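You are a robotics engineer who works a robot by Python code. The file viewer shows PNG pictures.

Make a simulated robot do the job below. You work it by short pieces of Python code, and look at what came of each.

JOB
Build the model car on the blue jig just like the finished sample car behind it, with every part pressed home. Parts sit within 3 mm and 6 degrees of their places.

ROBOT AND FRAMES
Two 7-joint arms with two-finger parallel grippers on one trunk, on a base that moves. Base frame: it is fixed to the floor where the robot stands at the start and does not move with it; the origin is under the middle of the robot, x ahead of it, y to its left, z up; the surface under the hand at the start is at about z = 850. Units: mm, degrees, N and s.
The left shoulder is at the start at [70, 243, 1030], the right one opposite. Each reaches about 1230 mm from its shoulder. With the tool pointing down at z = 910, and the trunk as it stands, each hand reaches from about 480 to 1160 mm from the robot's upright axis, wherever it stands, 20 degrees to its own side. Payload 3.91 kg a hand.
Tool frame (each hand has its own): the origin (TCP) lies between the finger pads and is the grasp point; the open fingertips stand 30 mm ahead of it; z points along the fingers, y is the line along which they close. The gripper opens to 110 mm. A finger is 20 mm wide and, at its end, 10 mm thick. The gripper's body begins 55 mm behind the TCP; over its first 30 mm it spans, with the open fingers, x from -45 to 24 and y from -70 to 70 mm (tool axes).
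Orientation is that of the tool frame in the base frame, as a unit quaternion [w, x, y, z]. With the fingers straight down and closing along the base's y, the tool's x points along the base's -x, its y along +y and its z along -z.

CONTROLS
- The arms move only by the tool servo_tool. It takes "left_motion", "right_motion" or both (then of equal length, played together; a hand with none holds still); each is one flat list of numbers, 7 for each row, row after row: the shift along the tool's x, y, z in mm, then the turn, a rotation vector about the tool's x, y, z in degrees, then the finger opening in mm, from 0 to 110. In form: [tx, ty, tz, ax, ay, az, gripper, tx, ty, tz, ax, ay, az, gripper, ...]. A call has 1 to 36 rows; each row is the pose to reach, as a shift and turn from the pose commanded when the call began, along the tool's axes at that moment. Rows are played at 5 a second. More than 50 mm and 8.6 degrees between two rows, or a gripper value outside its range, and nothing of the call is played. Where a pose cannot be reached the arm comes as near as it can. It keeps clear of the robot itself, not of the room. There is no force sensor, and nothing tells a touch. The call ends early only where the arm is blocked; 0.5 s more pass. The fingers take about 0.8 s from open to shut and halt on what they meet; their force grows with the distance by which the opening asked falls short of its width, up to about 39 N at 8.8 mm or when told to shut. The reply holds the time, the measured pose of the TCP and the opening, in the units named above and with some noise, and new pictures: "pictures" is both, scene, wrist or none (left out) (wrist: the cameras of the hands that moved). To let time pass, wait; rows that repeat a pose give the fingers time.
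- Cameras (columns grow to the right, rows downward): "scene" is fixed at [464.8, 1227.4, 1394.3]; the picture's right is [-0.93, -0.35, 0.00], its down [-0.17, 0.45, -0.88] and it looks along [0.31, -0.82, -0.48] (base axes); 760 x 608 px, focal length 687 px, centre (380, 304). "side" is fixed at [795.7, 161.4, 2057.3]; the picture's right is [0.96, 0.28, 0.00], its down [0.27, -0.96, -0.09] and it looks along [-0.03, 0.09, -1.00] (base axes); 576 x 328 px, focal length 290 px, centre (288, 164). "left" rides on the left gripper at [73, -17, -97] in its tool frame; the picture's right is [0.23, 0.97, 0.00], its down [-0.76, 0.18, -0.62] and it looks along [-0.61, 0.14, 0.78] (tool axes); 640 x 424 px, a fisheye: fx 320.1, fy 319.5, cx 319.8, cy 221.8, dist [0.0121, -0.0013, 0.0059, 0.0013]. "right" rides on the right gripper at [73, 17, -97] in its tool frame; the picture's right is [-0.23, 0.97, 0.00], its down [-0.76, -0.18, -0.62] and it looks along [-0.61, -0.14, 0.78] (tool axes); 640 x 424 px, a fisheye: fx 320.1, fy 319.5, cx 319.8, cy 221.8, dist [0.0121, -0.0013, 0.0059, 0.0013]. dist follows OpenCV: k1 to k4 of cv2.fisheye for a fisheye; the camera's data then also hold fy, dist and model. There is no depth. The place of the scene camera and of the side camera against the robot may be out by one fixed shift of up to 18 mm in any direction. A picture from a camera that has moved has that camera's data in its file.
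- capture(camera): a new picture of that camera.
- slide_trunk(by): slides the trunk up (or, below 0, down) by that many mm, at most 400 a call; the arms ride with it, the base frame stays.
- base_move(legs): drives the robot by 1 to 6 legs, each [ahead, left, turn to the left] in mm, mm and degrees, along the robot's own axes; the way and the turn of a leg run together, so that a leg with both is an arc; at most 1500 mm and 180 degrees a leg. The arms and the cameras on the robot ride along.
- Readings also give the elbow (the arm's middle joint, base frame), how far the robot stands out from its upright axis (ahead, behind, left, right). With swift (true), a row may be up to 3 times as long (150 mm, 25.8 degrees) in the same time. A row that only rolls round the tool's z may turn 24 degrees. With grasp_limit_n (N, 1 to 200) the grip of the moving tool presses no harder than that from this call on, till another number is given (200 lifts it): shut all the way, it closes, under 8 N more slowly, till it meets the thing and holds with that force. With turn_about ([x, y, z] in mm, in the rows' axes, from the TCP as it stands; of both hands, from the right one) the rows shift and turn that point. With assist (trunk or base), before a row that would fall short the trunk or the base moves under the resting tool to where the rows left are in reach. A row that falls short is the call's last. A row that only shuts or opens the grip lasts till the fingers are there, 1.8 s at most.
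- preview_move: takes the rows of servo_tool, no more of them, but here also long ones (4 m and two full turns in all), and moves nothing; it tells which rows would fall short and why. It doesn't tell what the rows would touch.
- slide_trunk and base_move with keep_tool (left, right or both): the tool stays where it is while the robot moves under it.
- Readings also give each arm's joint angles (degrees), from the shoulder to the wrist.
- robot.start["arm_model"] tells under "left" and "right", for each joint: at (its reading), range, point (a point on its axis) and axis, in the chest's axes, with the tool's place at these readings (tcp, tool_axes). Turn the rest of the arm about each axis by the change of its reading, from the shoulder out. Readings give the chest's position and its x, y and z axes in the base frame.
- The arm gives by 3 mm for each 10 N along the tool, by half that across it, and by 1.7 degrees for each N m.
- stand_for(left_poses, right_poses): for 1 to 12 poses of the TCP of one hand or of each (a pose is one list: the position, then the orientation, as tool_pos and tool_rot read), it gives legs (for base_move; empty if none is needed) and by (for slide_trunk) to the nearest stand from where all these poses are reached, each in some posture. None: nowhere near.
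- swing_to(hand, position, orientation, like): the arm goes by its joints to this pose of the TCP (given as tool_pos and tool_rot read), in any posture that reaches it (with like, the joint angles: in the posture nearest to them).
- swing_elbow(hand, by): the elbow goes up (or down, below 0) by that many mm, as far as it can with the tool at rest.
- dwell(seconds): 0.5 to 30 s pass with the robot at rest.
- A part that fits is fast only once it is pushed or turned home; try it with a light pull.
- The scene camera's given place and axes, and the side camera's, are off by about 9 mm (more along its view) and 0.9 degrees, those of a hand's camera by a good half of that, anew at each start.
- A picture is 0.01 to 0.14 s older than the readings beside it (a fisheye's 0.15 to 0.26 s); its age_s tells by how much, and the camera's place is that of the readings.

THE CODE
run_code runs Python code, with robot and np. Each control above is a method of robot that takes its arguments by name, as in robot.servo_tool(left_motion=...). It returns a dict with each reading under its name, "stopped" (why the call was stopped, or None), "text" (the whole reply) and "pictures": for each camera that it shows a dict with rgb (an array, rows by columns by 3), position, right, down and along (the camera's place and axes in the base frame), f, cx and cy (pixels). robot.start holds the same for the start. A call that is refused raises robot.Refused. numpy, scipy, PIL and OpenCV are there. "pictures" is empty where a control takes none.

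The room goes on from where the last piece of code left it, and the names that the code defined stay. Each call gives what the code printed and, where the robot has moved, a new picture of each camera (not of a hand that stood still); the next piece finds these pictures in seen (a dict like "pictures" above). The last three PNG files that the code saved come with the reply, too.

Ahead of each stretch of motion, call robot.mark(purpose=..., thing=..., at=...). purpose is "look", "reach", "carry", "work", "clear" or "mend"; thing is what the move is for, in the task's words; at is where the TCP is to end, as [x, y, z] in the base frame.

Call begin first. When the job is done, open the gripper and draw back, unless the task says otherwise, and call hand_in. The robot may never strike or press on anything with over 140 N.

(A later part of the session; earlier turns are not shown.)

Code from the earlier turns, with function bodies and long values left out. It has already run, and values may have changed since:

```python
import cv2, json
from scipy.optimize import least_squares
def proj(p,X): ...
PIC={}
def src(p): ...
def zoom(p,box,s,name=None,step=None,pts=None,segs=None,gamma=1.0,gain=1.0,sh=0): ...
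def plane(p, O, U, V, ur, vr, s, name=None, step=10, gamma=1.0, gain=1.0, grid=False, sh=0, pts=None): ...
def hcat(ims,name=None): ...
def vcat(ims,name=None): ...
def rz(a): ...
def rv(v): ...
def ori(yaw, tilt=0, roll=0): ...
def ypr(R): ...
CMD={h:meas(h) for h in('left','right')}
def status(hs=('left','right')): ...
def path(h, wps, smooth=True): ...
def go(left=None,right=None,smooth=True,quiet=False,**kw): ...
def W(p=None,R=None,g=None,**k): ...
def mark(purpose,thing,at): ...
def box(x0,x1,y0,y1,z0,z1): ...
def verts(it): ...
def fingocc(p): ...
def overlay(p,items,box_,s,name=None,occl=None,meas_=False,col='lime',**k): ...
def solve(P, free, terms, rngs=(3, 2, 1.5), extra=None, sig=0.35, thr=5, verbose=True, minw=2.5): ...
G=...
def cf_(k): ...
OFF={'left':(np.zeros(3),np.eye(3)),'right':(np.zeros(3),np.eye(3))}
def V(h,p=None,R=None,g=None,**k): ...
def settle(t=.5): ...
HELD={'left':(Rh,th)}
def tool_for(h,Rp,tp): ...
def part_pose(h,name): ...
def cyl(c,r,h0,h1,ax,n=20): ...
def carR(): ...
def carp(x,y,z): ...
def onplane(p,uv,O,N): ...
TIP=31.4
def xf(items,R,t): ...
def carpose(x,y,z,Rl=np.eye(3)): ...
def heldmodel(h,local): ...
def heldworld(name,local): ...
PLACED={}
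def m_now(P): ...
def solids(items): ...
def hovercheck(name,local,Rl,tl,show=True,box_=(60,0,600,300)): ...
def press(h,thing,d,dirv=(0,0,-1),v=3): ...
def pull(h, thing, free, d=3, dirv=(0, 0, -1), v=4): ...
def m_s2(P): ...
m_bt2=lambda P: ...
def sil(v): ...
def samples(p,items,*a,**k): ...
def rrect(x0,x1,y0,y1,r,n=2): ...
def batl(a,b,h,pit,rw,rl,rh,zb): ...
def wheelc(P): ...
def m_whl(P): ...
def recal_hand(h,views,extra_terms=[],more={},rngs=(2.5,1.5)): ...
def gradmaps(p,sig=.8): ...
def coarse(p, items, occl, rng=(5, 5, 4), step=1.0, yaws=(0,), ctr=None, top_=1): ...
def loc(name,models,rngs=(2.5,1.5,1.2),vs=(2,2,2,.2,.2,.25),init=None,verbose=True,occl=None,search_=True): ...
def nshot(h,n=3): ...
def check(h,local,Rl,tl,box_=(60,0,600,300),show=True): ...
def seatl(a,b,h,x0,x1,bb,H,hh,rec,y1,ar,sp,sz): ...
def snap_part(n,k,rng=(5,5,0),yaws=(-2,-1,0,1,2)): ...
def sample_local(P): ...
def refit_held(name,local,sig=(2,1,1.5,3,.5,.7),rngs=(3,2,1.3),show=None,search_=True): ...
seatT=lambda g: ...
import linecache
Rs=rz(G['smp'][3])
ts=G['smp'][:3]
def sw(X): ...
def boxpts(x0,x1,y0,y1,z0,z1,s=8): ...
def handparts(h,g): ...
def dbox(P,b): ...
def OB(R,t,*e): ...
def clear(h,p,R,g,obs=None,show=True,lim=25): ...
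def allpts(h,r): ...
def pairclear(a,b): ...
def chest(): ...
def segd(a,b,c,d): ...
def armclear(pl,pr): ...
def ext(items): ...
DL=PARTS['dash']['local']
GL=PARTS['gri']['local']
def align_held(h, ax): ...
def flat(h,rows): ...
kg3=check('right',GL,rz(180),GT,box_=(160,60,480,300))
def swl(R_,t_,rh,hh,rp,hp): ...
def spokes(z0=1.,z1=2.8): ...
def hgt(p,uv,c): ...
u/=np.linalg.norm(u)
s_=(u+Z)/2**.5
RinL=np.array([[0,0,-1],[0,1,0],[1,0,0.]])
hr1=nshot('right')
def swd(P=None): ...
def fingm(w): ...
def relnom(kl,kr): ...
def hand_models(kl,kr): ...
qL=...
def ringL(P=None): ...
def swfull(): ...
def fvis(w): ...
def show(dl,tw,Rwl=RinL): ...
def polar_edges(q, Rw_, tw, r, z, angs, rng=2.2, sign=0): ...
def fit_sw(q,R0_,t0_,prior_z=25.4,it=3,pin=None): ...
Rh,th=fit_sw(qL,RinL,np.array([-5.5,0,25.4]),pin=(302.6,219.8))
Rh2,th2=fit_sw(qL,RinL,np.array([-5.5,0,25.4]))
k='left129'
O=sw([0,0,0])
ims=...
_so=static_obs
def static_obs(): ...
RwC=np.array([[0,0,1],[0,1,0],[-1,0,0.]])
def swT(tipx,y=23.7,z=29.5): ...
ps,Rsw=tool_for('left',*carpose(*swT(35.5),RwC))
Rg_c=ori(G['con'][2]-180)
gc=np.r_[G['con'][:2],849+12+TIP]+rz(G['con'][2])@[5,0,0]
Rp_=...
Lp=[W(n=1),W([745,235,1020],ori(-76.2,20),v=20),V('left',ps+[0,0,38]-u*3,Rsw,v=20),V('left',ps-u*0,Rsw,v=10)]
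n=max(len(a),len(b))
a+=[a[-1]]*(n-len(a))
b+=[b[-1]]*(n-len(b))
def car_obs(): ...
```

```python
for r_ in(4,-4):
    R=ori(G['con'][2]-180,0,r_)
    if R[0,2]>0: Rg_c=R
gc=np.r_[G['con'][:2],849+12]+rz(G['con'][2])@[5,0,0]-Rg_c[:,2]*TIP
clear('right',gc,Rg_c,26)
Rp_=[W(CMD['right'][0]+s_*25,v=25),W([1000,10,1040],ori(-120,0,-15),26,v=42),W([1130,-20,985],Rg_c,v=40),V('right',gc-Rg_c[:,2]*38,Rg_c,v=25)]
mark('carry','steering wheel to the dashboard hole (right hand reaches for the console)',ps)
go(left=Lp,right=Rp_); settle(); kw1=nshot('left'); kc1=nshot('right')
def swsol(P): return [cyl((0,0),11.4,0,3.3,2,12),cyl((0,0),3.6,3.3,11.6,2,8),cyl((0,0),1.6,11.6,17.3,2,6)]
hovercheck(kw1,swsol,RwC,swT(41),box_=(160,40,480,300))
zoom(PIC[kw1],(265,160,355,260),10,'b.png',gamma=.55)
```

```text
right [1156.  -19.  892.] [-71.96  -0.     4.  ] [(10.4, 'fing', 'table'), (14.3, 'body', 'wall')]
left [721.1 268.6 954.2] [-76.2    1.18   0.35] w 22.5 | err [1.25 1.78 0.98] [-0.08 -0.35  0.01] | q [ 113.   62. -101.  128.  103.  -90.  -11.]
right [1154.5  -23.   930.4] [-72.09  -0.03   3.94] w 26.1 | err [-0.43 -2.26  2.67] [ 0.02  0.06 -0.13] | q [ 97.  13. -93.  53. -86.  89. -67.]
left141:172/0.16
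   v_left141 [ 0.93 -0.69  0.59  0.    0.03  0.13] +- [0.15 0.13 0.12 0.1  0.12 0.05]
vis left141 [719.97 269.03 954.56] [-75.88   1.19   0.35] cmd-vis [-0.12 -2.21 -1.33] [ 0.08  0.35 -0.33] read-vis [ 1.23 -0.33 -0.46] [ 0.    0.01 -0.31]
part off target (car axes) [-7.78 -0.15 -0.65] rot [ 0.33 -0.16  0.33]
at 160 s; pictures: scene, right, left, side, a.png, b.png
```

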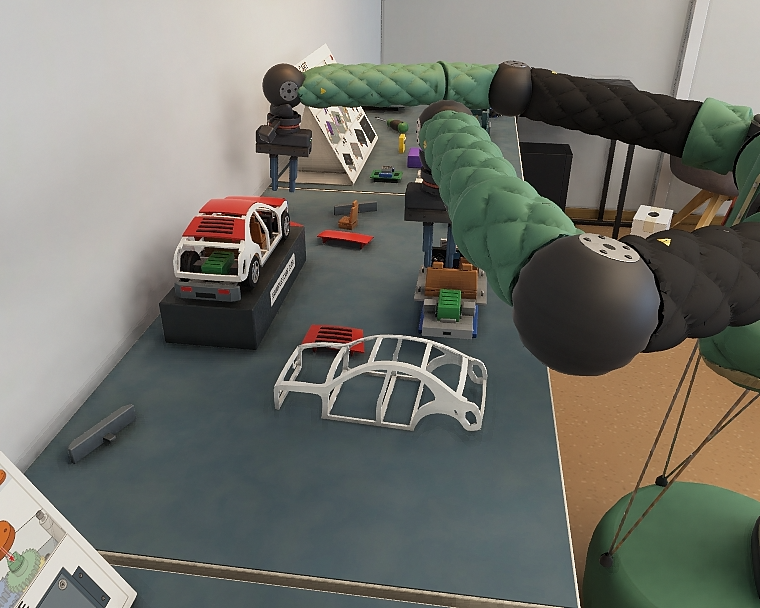

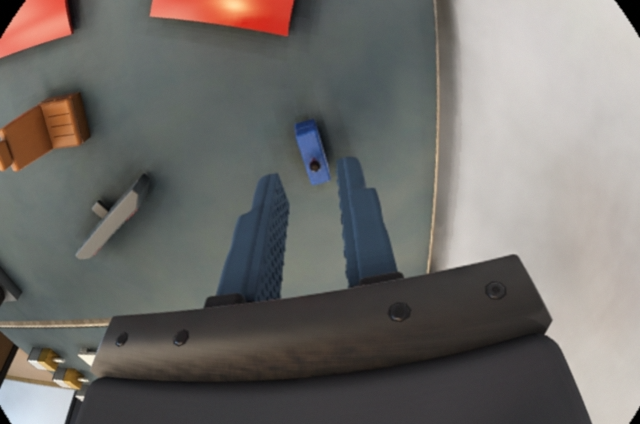

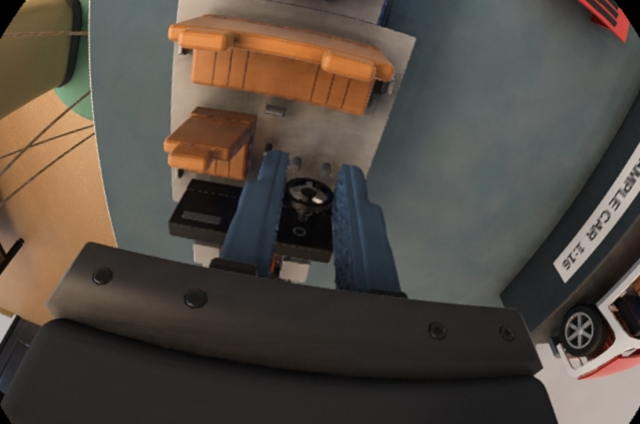

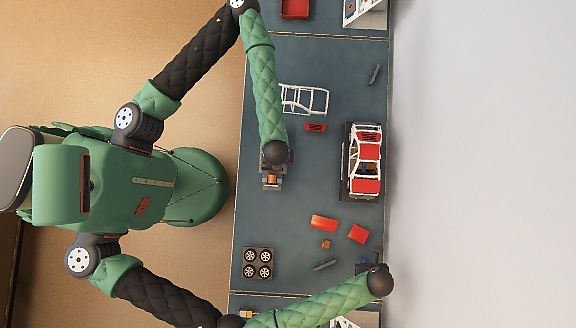

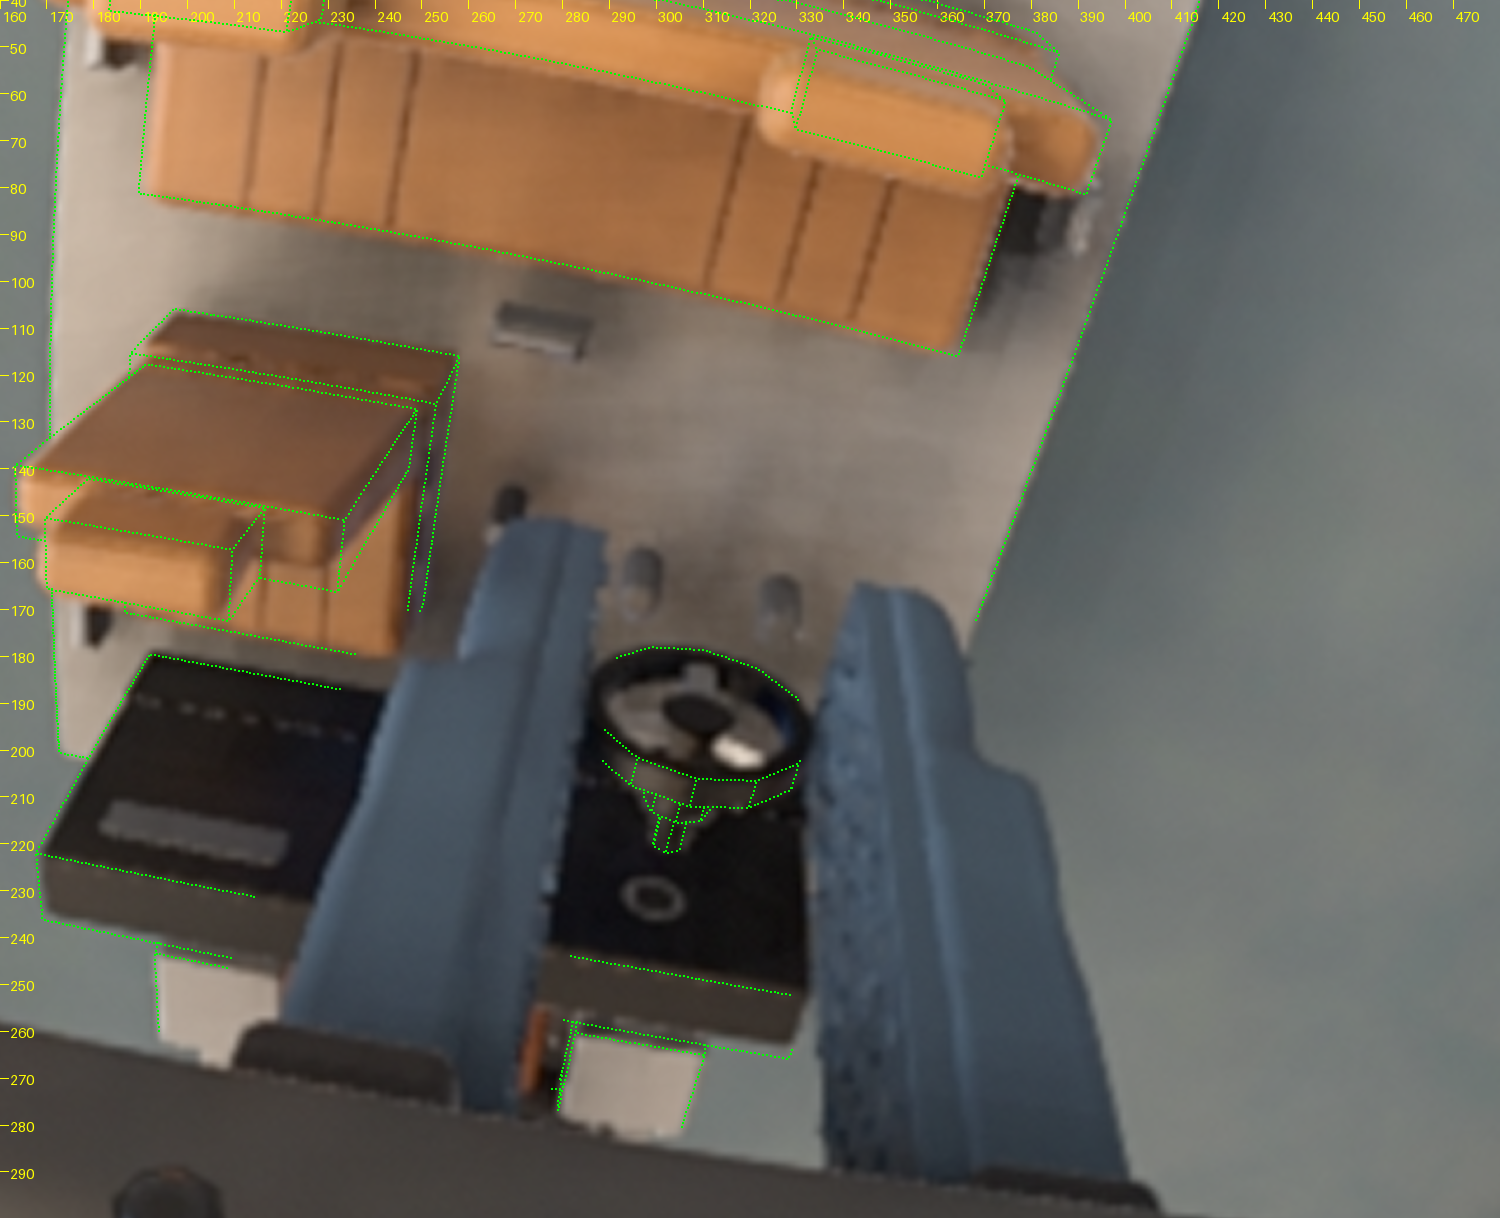

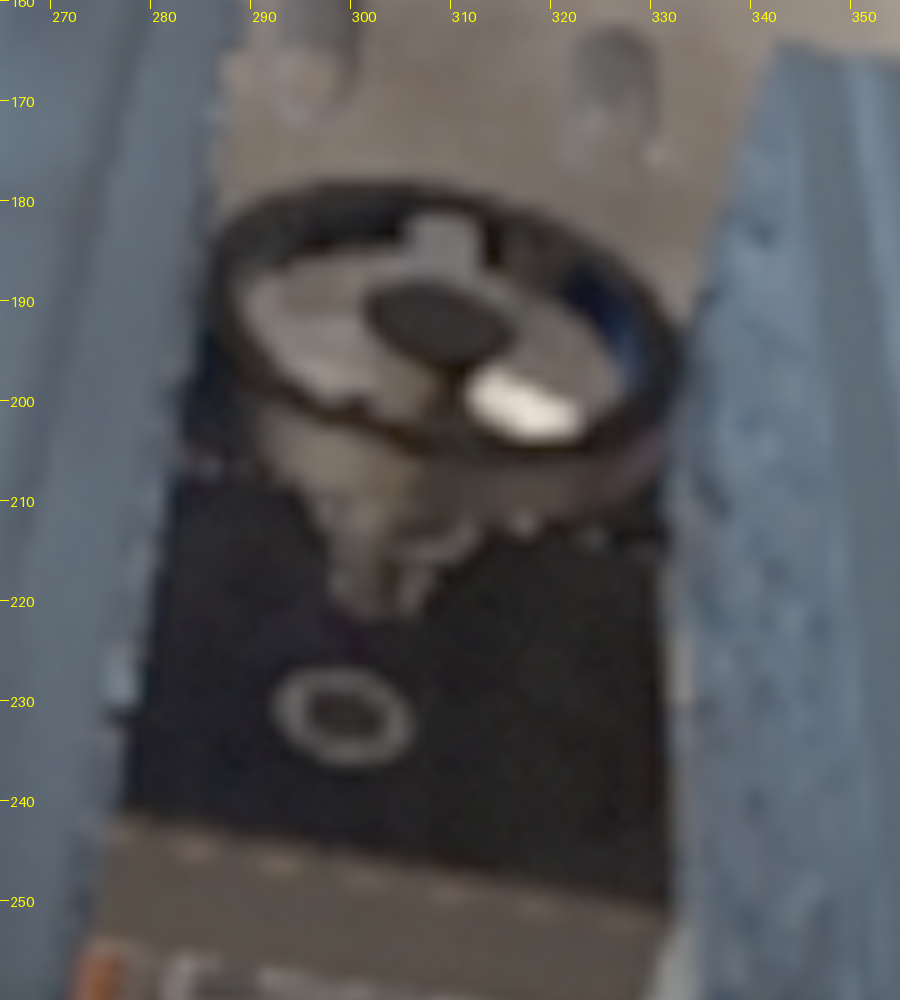

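```python
def incar(X): return carR().T@(np.array(X)-G['car'][:3])
p=PIC[kw1]
G['dd']=np.array([0,0,0,0,-1.5]) # x,y,pitch,yaw,height
def m_dash(P):
    x,y,a,b,h=P['dd']; return xf(xf([box(-4.8,4.8,-41.2,41.2,0,40.4+h)],rv([0,a,b]),np.array([45.75+x,y,0])),carR(),G['car'][:3])
PLACED.pop('dash')
oc=lambda k:fingocc(PIC[k])+solids(m_now(G))
solve(G,{'dd':([.7,.7,1,.5,2],G['dd'].copy())},[(kw1,cf_(kw1),m_dash,oc(kw1)+solids(heldworld(kw1,swsol))),(kg3,cf_(kg3),m_dash,oc(kg3)+solids(heldworld(kg3,GL))),(hr1,cf_(hr1),m_dash,oc(hr1))][:2],(3,2,1.3))
G['dash_s']=np.array([4.8,41.2,40.4+G['dd'][4]]); PLACED['dash']=(DL,np.eye(3),(45.75+G['dd'][0],G['dd'][1],0.))
for xf_ in(40.4,40.95,41.5):
    print(xf_,incar(onplane(p,(299.3,231.5),carp(xf_,0,0),carR()[:,0])))
Rp,tp_=part_pose('left',kw1); print('tip',incar(tp_+Rp@[0,0,17.2]),'ring',incar(tp_), proj(p,(tp_+Rp@[0,0,17.2])[None]))
hcat([plane(p,carp(40.95,0,0),-carR()[:,1],carR()[:,2],(-42,-8),(10,45),20,gamma=.45,gain=1.3),overlay(p,m_dash(G),(160,170,340,280),4.5,gamma=.55)],'a.png')
```

```text
left141:91/0.56 right128:102/0.50
   dd [ 0.22 -0.25 -0.31  0.27 -0.76] +- [0.35 0.1  0.48 0.15 0.07]
40.4 [40.4  23.64 29.74]
40.95 [40.95 23.71 29.11]
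41.5 [41.5  23.79 28.48]
tip [33.22 23.65 28.9 ] ring [16.02 23.55 28.85] [[302.23 219.76]]
at 160 s; pictures: a.png
```

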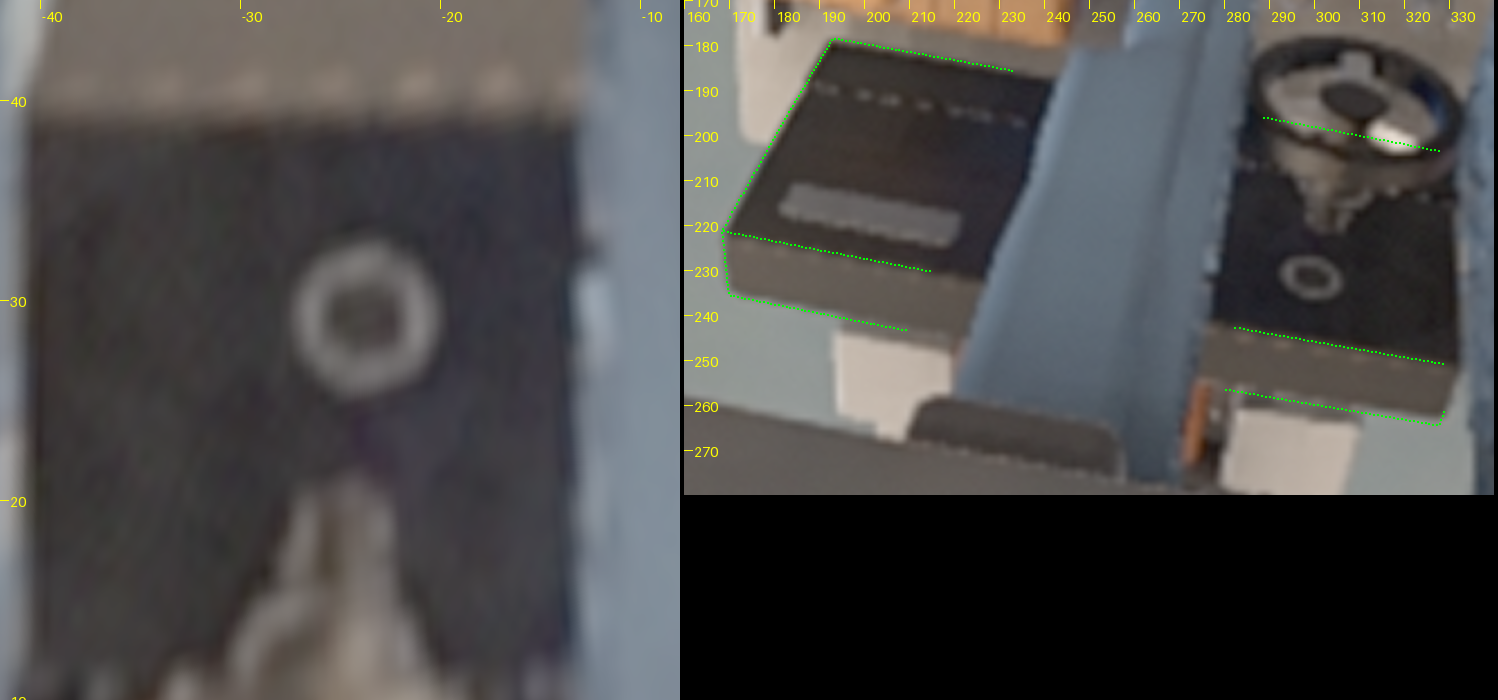

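```python
CRx,CRy,CRz=carR().T
w0=CMD['left'][0].copy(); Rw0=carR()@rv([-.33,.16,-.33])@carR().T@CMD['left'][1]
mark('work','steering wheel: push its pin into the dashboard',ps+CRx*11)
go(left=[W(w0+CRx*5+CRz*.2,Rw0,v=3),W(w0+CRx*11+CRz*.2,v=2)],quiet=True); settle(); status(['left'])
kw2=nshot('left')
def swstate(k):
    loc(k,[m_now],occl=solids(heldworld(k,swsol)),vs=(1.5,1.5,1.5,.15,.15,.2),verbose=False)
    Rp,tp_=part_pose('left',k); print('tip',incar(tp_+Rp@[0,0,17.2]),'ring',incar(tp_))
swstate(kw2)
hcat([zoom(PIC[k],(270,165,345,260),9,gamma=.5) for k in(kw1,kw2)],'a.png')
```

```text
left [724.7 257.5 955.7] [-76.51   0.79  -0.26] w 22.5 | err [2.23 1.36 2.27] [ 0.09 -0.03  0.02] | q [ 112.   61. -101.  127.  104.  -90.  -11.]
vis left143 [722.78 257.55 954.98] [-76.4    0.63  -0.33] cmd-vis [-0.31 -1.41 -1.55] [-0.22 -0.08 -0.13] read-vis [ 1.92 -0.05  0.72] [-0.14 -0.11 -0.11]
tip [44.79 23.12 29.09] ring [27.59 23.18 29.21]
at 162 s; pictures: scene, left, side, a.png
```

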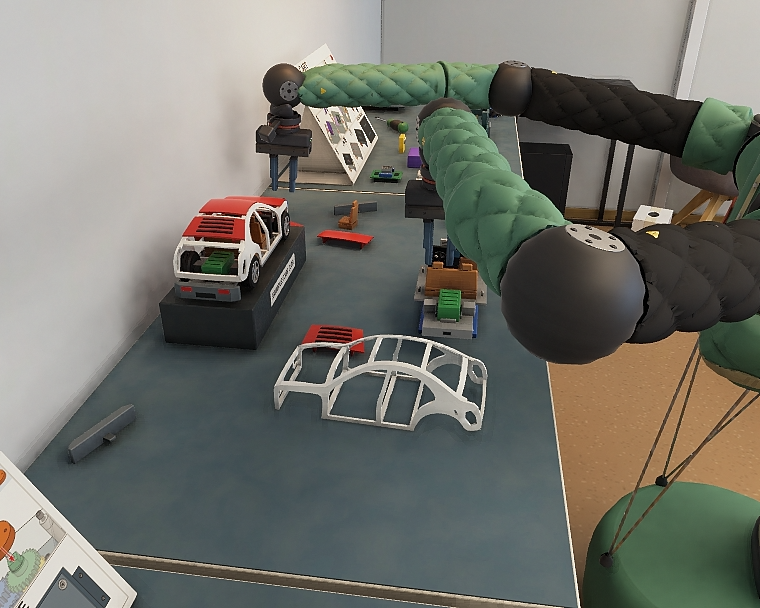

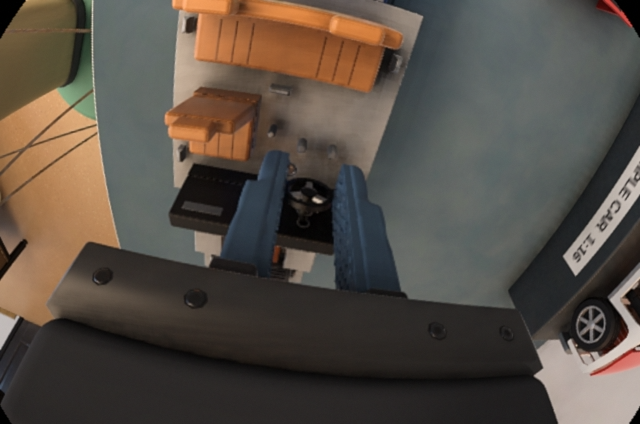

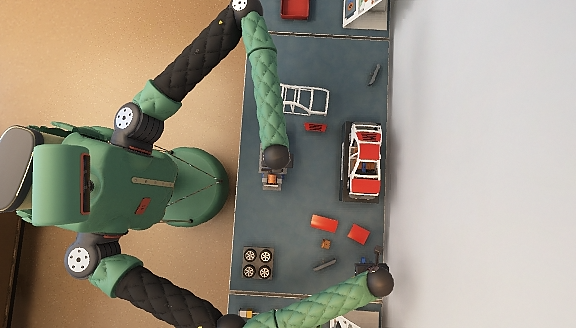

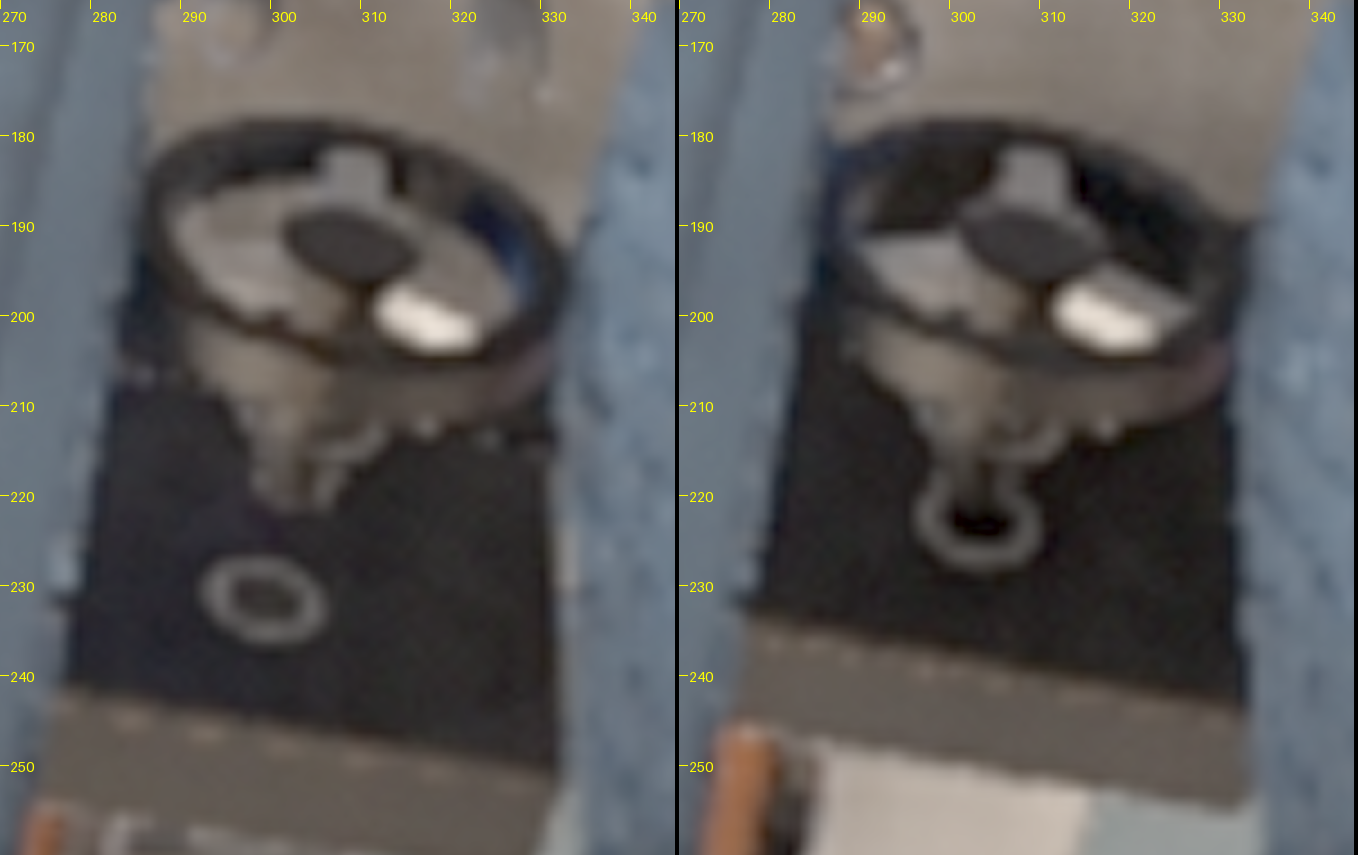

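```python
dd0=G['dd'].copy(); pd_=PLACED.pop('dash')
G['d2']=np.array([0.,0,5,0,0])
def m_dash2(P):
    x,y,a,b,z=P['d2']; Rr=rv([0,a,0])@rz(b); piv=np.array([4.8,0,0])
    return xf(xf([box(-4.8,4.8,-41.2,41.2,0,39.64)],Rr,np.array([45.97+x,-.25+y,z])+piv-Rr@piv),carR(),G['car'][:3])
loc(kw2,[m_now],occl=solids(heldworld(kw2,swsol))+[verts(m_dash2(G)[0])],vs=(1.5,1.5,1.5,.15,.15,.2))
solve(G,{'d2':([1,.7,5,2,.3],G['d2'].copy())},[(kw2,cf_(kw2),m_dash2,oc(kw2)+solids(heldworld(kw2,swsol)))],(5,3,2,1.3))
Rp,tp_=part_pose('left',kw2); print('tip',incar(tp_+Rp@[0,0,17.2]),'ring',incar(tp_))
overlay(PIC[kw2],m_dash2(G)+m_now(G),(150,100,370,290),6.5,'a.png',gamma=.55)
PLACED['dash']=pd_
```

```text
left143:171/0.16
   v_left143 [ 0.5  -1.28  0.4  -0.    0.08  0.25] +- [0.17 0.15 0.12 0.1  0.13 0.05]
vis left143 [722.85 257.57 954.96] [-76.39   0.63  -0.38] cmd-vis [-0.38 -1.43 -1.53] [-0.21 -0.13 -0.14] read-vis [ 1.85 -0.07  0.74] [-0.12 -0.16 -0.12]
left143:98/0.19
   d2 [-1.27  0.18  9.98  0.29 -0.18] +- [0.44 0.17 0.52 0.15 0.28]
tip [44.79 23.18 29.07] ring [27.59 23.23 29.19]
at 162 s; pictures: a.png
```

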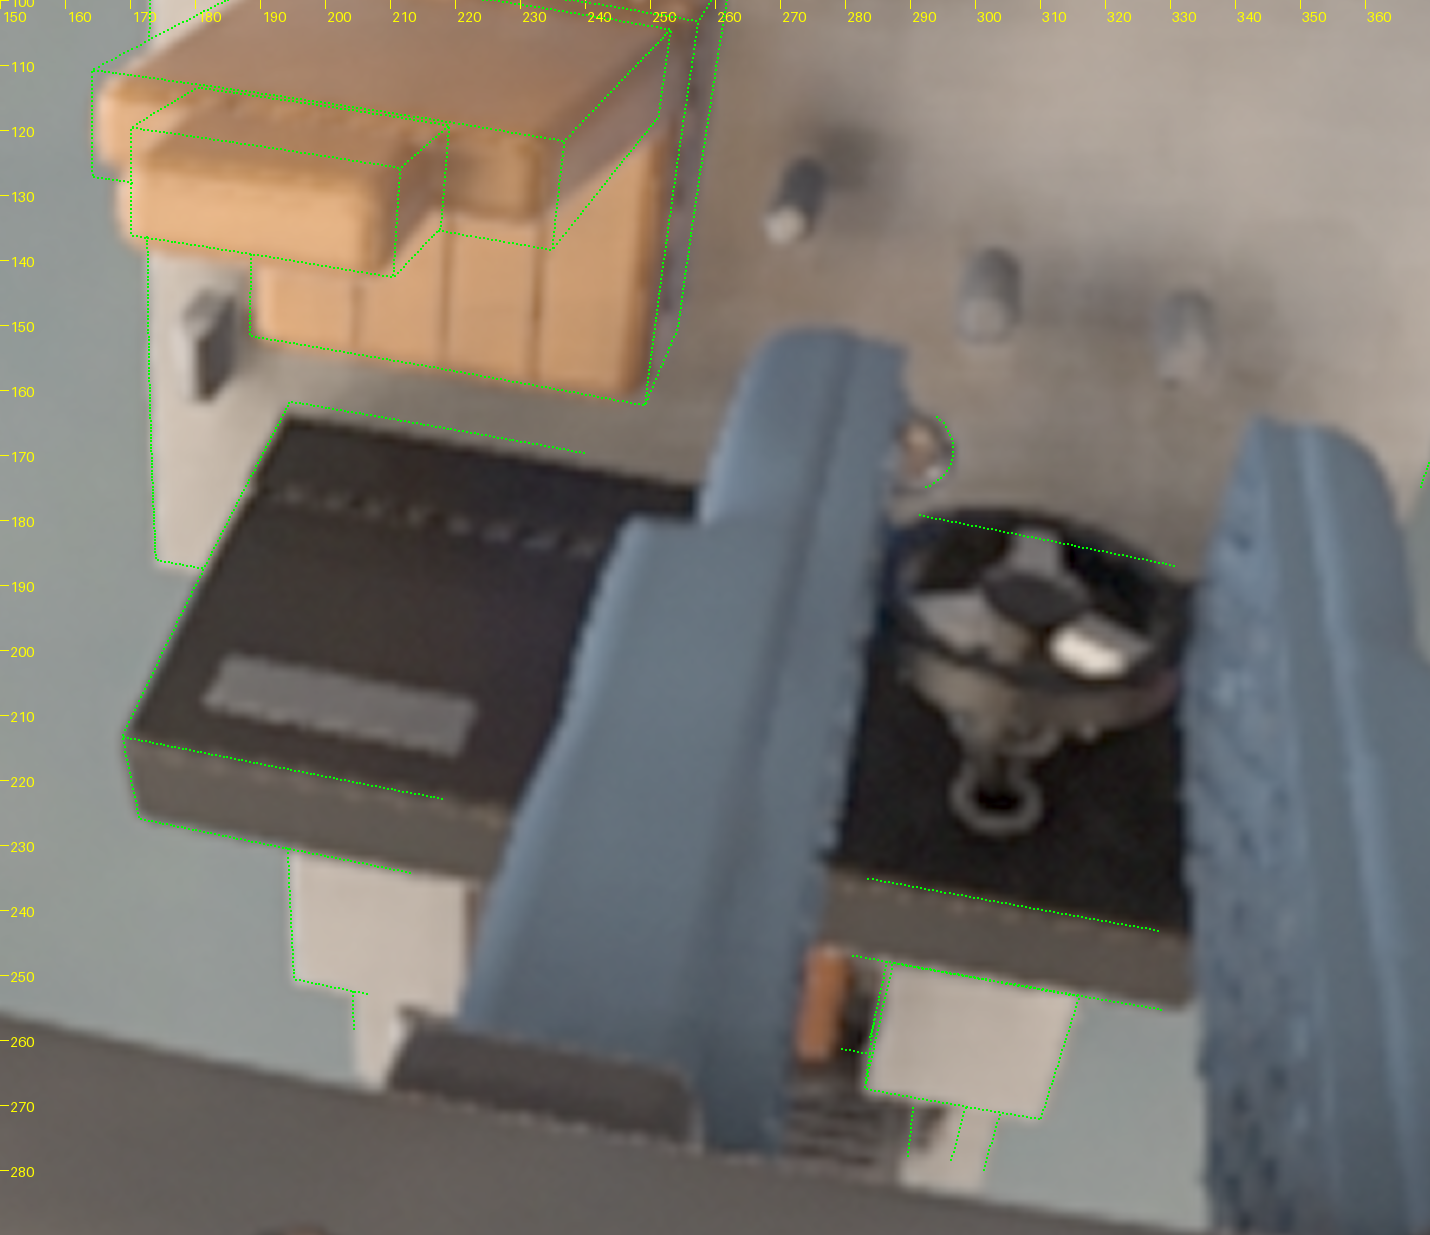

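```python
ks_=[k for k in linecache.cache if k.startswith('code')]
ks_.sort(key=lambda s:int(s[4:]))
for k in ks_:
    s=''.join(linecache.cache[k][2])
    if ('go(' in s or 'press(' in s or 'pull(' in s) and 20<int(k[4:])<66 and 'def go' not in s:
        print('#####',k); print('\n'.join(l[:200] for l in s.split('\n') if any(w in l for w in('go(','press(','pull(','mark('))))
```

```text
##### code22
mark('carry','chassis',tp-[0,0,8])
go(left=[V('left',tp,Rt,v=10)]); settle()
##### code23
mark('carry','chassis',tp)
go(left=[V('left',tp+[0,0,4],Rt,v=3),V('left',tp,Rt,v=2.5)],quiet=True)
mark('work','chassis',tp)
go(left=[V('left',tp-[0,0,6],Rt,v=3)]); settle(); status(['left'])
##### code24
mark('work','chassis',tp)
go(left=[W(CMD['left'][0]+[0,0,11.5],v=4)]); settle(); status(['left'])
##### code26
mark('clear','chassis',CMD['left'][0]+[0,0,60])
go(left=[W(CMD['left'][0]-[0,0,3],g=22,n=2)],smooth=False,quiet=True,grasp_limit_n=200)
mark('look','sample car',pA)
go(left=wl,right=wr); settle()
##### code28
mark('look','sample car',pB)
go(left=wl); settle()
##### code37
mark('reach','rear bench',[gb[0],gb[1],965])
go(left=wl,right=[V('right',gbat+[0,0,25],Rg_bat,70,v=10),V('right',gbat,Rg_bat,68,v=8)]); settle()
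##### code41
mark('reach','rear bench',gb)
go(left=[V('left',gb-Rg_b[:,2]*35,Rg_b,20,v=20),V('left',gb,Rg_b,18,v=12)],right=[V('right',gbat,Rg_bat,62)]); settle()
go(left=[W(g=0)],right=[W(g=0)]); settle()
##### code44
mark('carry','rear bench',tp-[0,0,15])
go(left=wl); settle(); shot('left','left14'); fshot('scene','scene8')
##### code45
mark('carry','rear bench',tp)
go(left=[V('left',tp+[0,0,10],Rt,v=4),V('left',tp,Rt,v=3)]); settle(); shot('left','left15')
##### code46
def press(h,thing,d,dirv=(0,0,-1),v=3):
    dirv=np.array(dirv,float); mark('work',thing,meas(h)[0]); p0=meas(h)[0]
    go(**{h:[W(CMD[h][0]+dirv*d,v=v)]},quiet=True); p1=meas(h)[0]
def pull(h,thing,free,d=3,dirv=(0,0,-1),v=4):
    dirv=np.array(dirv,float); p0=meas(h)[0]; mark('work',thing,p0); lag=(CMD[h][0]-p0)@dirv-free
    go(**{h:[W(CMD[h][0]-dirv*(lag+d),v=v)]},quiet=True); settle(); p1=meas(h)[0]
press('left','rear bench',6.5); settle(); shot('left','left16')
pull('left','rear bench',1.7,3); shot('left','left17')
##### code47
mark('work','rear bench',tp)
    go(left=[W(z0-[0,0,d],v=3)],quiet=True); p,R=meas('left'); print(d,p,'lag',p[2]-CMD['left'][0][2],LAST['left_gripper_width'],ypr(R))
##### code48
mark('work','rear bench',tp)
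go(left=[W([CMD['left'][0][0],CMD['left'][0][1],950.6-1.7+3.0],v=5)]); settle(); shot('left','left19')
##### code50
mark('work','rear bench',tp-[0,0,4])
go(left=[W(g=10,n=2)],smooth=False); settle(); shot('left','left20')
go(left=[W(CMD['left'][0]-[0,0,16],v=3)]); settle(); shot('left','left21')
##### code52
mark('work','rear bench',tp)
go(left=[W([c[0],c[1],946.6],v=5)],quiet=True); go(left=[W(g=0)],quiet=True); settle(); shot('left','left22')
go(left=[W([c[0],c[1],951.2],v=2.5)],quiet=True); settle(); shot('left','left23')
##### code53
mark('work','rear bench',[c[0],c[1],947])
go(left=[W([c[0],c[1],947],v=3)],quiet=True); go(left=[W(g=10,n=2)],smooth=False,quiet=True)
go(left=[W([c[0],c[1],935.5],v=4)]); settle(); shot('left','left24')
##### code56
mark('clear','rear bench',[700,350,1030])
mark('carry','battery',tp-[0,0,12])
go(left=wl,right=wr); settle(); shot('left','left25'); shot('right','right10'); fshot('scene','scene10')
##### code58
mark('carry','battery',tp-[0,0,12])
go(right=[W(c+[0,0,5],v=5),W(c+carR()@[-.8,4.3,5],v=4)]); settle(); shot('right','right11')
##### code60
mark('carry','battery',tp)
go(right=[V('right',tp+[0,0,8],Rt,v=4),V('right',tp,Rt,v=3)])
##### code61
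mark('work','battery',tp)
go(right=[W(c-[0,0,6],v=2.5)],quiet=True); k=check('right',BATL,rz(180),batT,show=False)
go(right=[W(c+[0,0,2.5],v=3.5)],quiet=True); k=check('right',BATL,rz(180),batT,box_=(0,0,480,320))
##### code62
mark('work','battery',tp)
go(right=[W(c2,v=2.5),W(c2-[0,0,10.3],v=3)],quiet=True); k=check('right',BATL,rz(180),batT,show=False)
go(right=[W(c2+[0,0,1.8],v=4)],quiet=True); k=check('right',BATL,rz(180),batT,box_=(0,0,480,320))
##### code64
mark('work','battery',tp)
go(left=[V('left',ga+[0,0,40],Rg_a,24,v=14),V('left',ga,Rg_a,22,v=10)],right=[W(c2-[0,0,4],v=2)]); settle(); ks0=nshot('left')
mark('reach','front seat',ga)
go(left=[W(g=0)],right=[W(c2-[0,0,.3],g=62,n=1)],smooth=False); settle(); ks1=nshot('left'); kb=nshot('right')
at 162 s; pictures: none, as the robot has not moved
```

```python
w1=CMD['left'][0].copy()
mark('mend','steering wheel: back off, dashboard tipped',ps+CRx*3)
go(left=[W(w1-CRx*5.8+CRy*0.7+CRz*0.9,v=1.5)],quiet=True); settle(); status(['left'])
kw3=nshot('left')
def dashstate(k,init=0,show=True):
    pd_=PLACED.pop('dash')
    G['d2']=np.array([0.,0,init,0,0])
    loc(k,[m_now],occl=solids(heldworld(k,swsol))+[verts(m_dash2(G)[0])],vs=(1.5,1.5,1.5,.15,.15,.2),verbose=False)
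    solve(G,{'d2':([1,.7,5,2,.3],G['d2'].copy())},[(k,cf_(k),m_dash2,oc(k)+solids(heldworld(k,swsol)))],(5,3,2,1.3))
    Rp,tp_=part_pose('left',k); print('tip',incar(tp_+Rp@[0,0,17.2]),'ring',incar(tp_))
    PLACED['dash']=pd_
dashstate(kw3)
hcat([zoom(PIC[k],(280,195,330,255),10,gamma=.45,gain=1.2) for k in(kw1,kw2,kw3)],'a.png')
```

```text
left [721.3 262.4 956.9] [-76.51   0.79  -0.26] w 22.5 | err [-0.46  0.46  2.57] [ 0.09 -0.03  0.02] | q [ 113.   61. -101.  127.  104.  -90.  -11.]
vis left144 [722.14 262.65 955.85] [-76.4   0.6  -0.4] cmd-vis [-0.38 -0.71 -1.52] [-0.23 -0.16 -0.12] read-vis [-0.84 -0.25  1.05] [-0.14 -0.18 -0.11]
left144:95/0.42
   d2 [-1.56  0.44  2.46  0.27 -0.27] +- [0.57 0.21 0.68 0.16 0.28]
tip [39.67 23.69 29.95] ring [22.47 23.75 30.08]
at 164 s; pictures: scene, left, side, a.png
```

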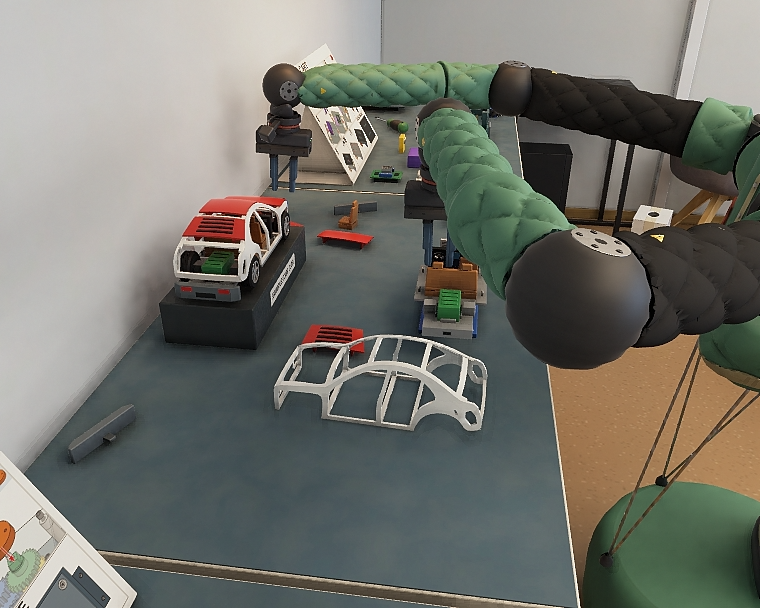

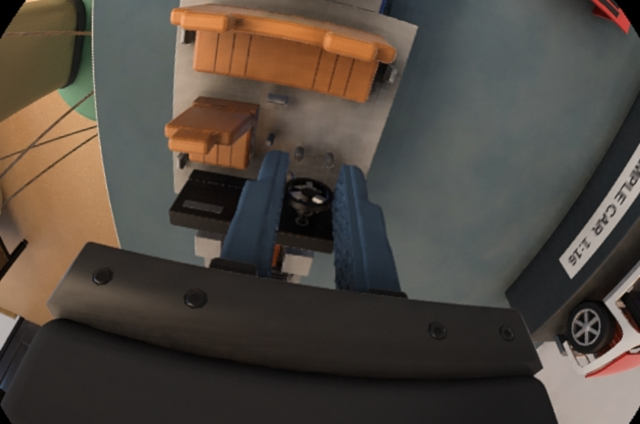

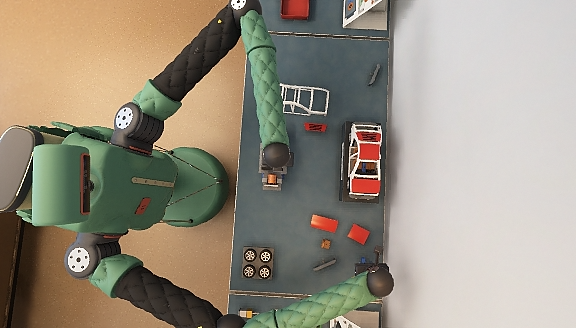

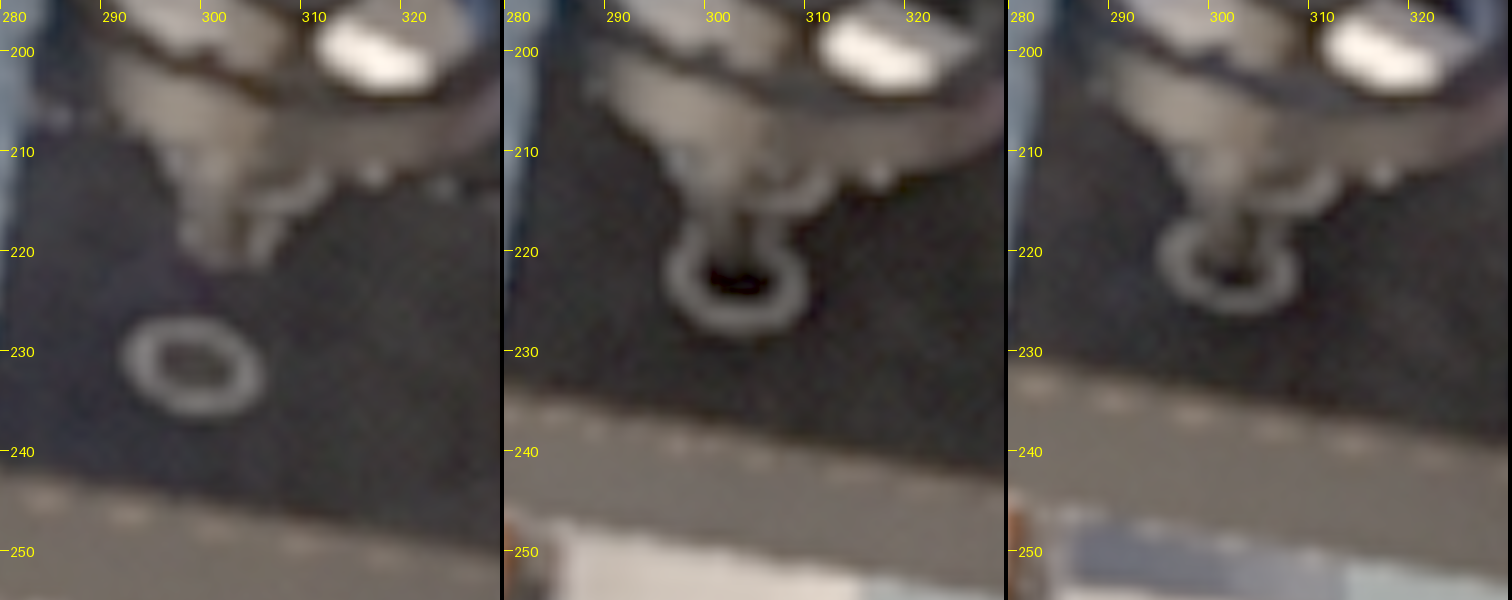

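```python
dashstate(kw1); dashstate(kw3)
ims=[plane(PIC[k],carp(40.95,0,0),-carR()[:,1],carR()[:,2],(-45,45),(-6,48),8.5,gamma=.5,gain=1.3,grid=True) for k in(kw1,kw3)]
hcat(ims,'a.png')
for k,uv in((kw1,(299.3,231.5)),(kw3,(302,221.2))): print(incar(onplane(PIC[k],uv,carp(40.95,0,0),CRx)))
```

```text
vis left141 [719.99 269.06 954.59] [-75.87   1.22   0.34] cmd-vis [-0.14 -2.24 -1.36] [ 0.12  0.35 -0.34] read-vis [ 1.21 -0.36 -0.49] [ 0.04  0.   -0.32]
left141:94/0.35
   d2 [-1.8   0.24  2.3   0.63 -0.28] +- [0.57 0.19 0.66 0.15 0.28]
tip [33.21 23.68 28.95] ring [16.01 23.58 28.89]
vis left144 [722.14 262.65 955.85] [-76.4   0.6  -0.4] cmd-vis [-0.38 -0.71 -1.52] [-0.23 -0.16 -0.12] read-vis [-0.84 -0.25  1.05] [-0.14 -0.18 -0.11]
left144:95/0.42
   d2 [-1.56  0.44  2.46  0.27 -0.27] +- [0.57 0.21 0.68 0.16 0.28]
tip [39.67 23.69 29.95] ring [22.47 23.75 30.08]
[40.95 23.74 29.15]
[40.95 23.79 29.5 ]
at 164 s; pictures: a.png
```

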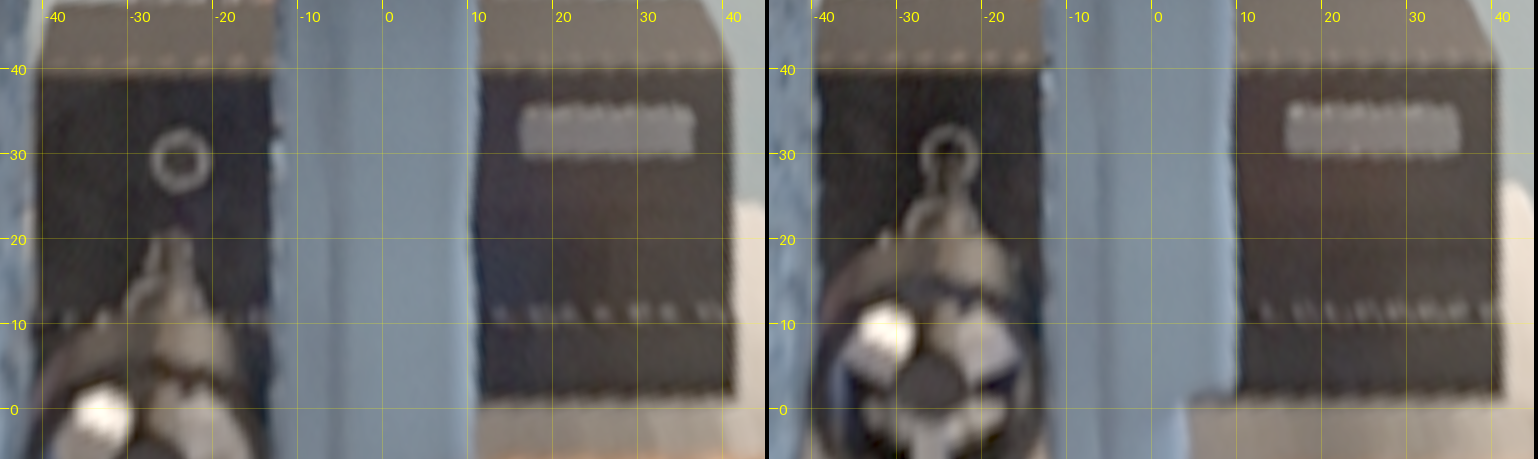

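```python
w2=CMD['left'][0].copy()
mark('work','steering wheel: push its pin into the dashboard',ps+CRx*8)
go(left=[W(w2+CRx*0.3+CRz*.3,n=1),W(w2+CRx*3.2+CRz*.3,v=1)],quiet=True); settle()
kw4=nshot('left'); dashstate(kw4)
hcat([zoom(PIC[k],(280,195,330,255),10,gamma=.45,gain=1.2) for k in(kw3,kw4)],'a.png')
```

```text
vis left145 [722.52 260.03 956.49] [-76.42   0.71  -0.3 ] cmd-vis [ 0.   -1.2  -1.86] [-0.15 -0.04 -0.1 ] read-vis [-0.72 -0.33  0.31] [-0.06 -0.06 -0.09]
left145:97/0.43
   d2 [-1.54  0.18  2.37  0.11 -0.24] +- [0.58 0.21 0.7  0.15 0.29]
tip [42.35 23.47 30.63] ring [25.15 23.54 30.73]
at 166 s; pictures: scene, left, side, a.png
```

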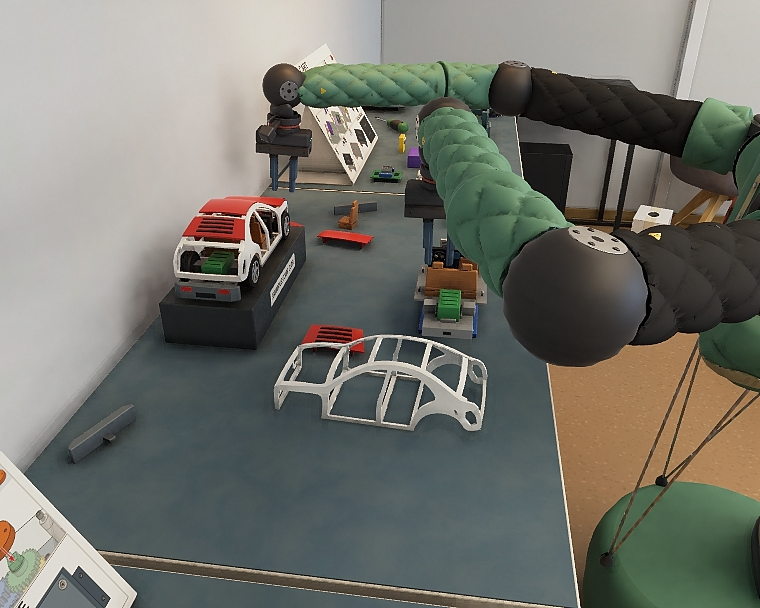

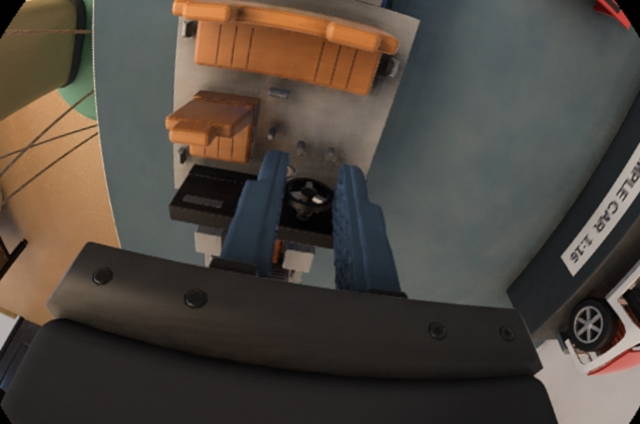

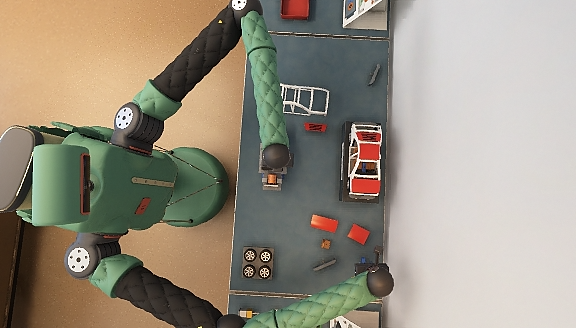

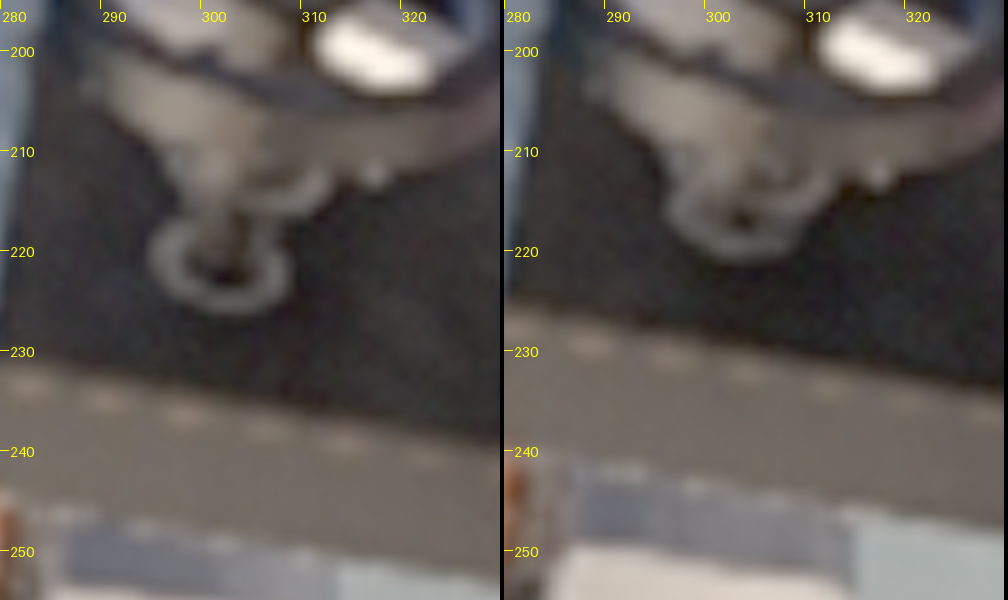

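```python
w3=CMD['left'][0].copy()
mark('work','steering wheel: push home',ps+CRx*12)
go(left=[W(w3+CRx*4.2-CRz*.2,v=1.2)],quiet=True); settle()
kw5=nshot('left'); dashstate(kw5)
hcat([zoom(PIC[k],(275,170,340,250),9,gamma=.45,gain=1.2) for k in(kw4,kw5)],'a.png')
```

```text
vis left146 [723.38 256.17 956.17] [-76.39   0.66  -0.23] cmd-vis [ 0.15 -1.42 -1.74] [-0.21  0.02 -0.14] read-vis [-0.18 -1.57  0.33] [-0.03 -0.08 -0.12]
left146:99/0.40
   d2 [-1.61  0.44  4.48  0.19 -0.28] +- [0.56 0.21 0.68 0.16 0.28]
tip [46.29 23.43 30.29] ring [29.09 23.49 30.4 ]
at 168 s; pictures: scene, left, side, a.png
```

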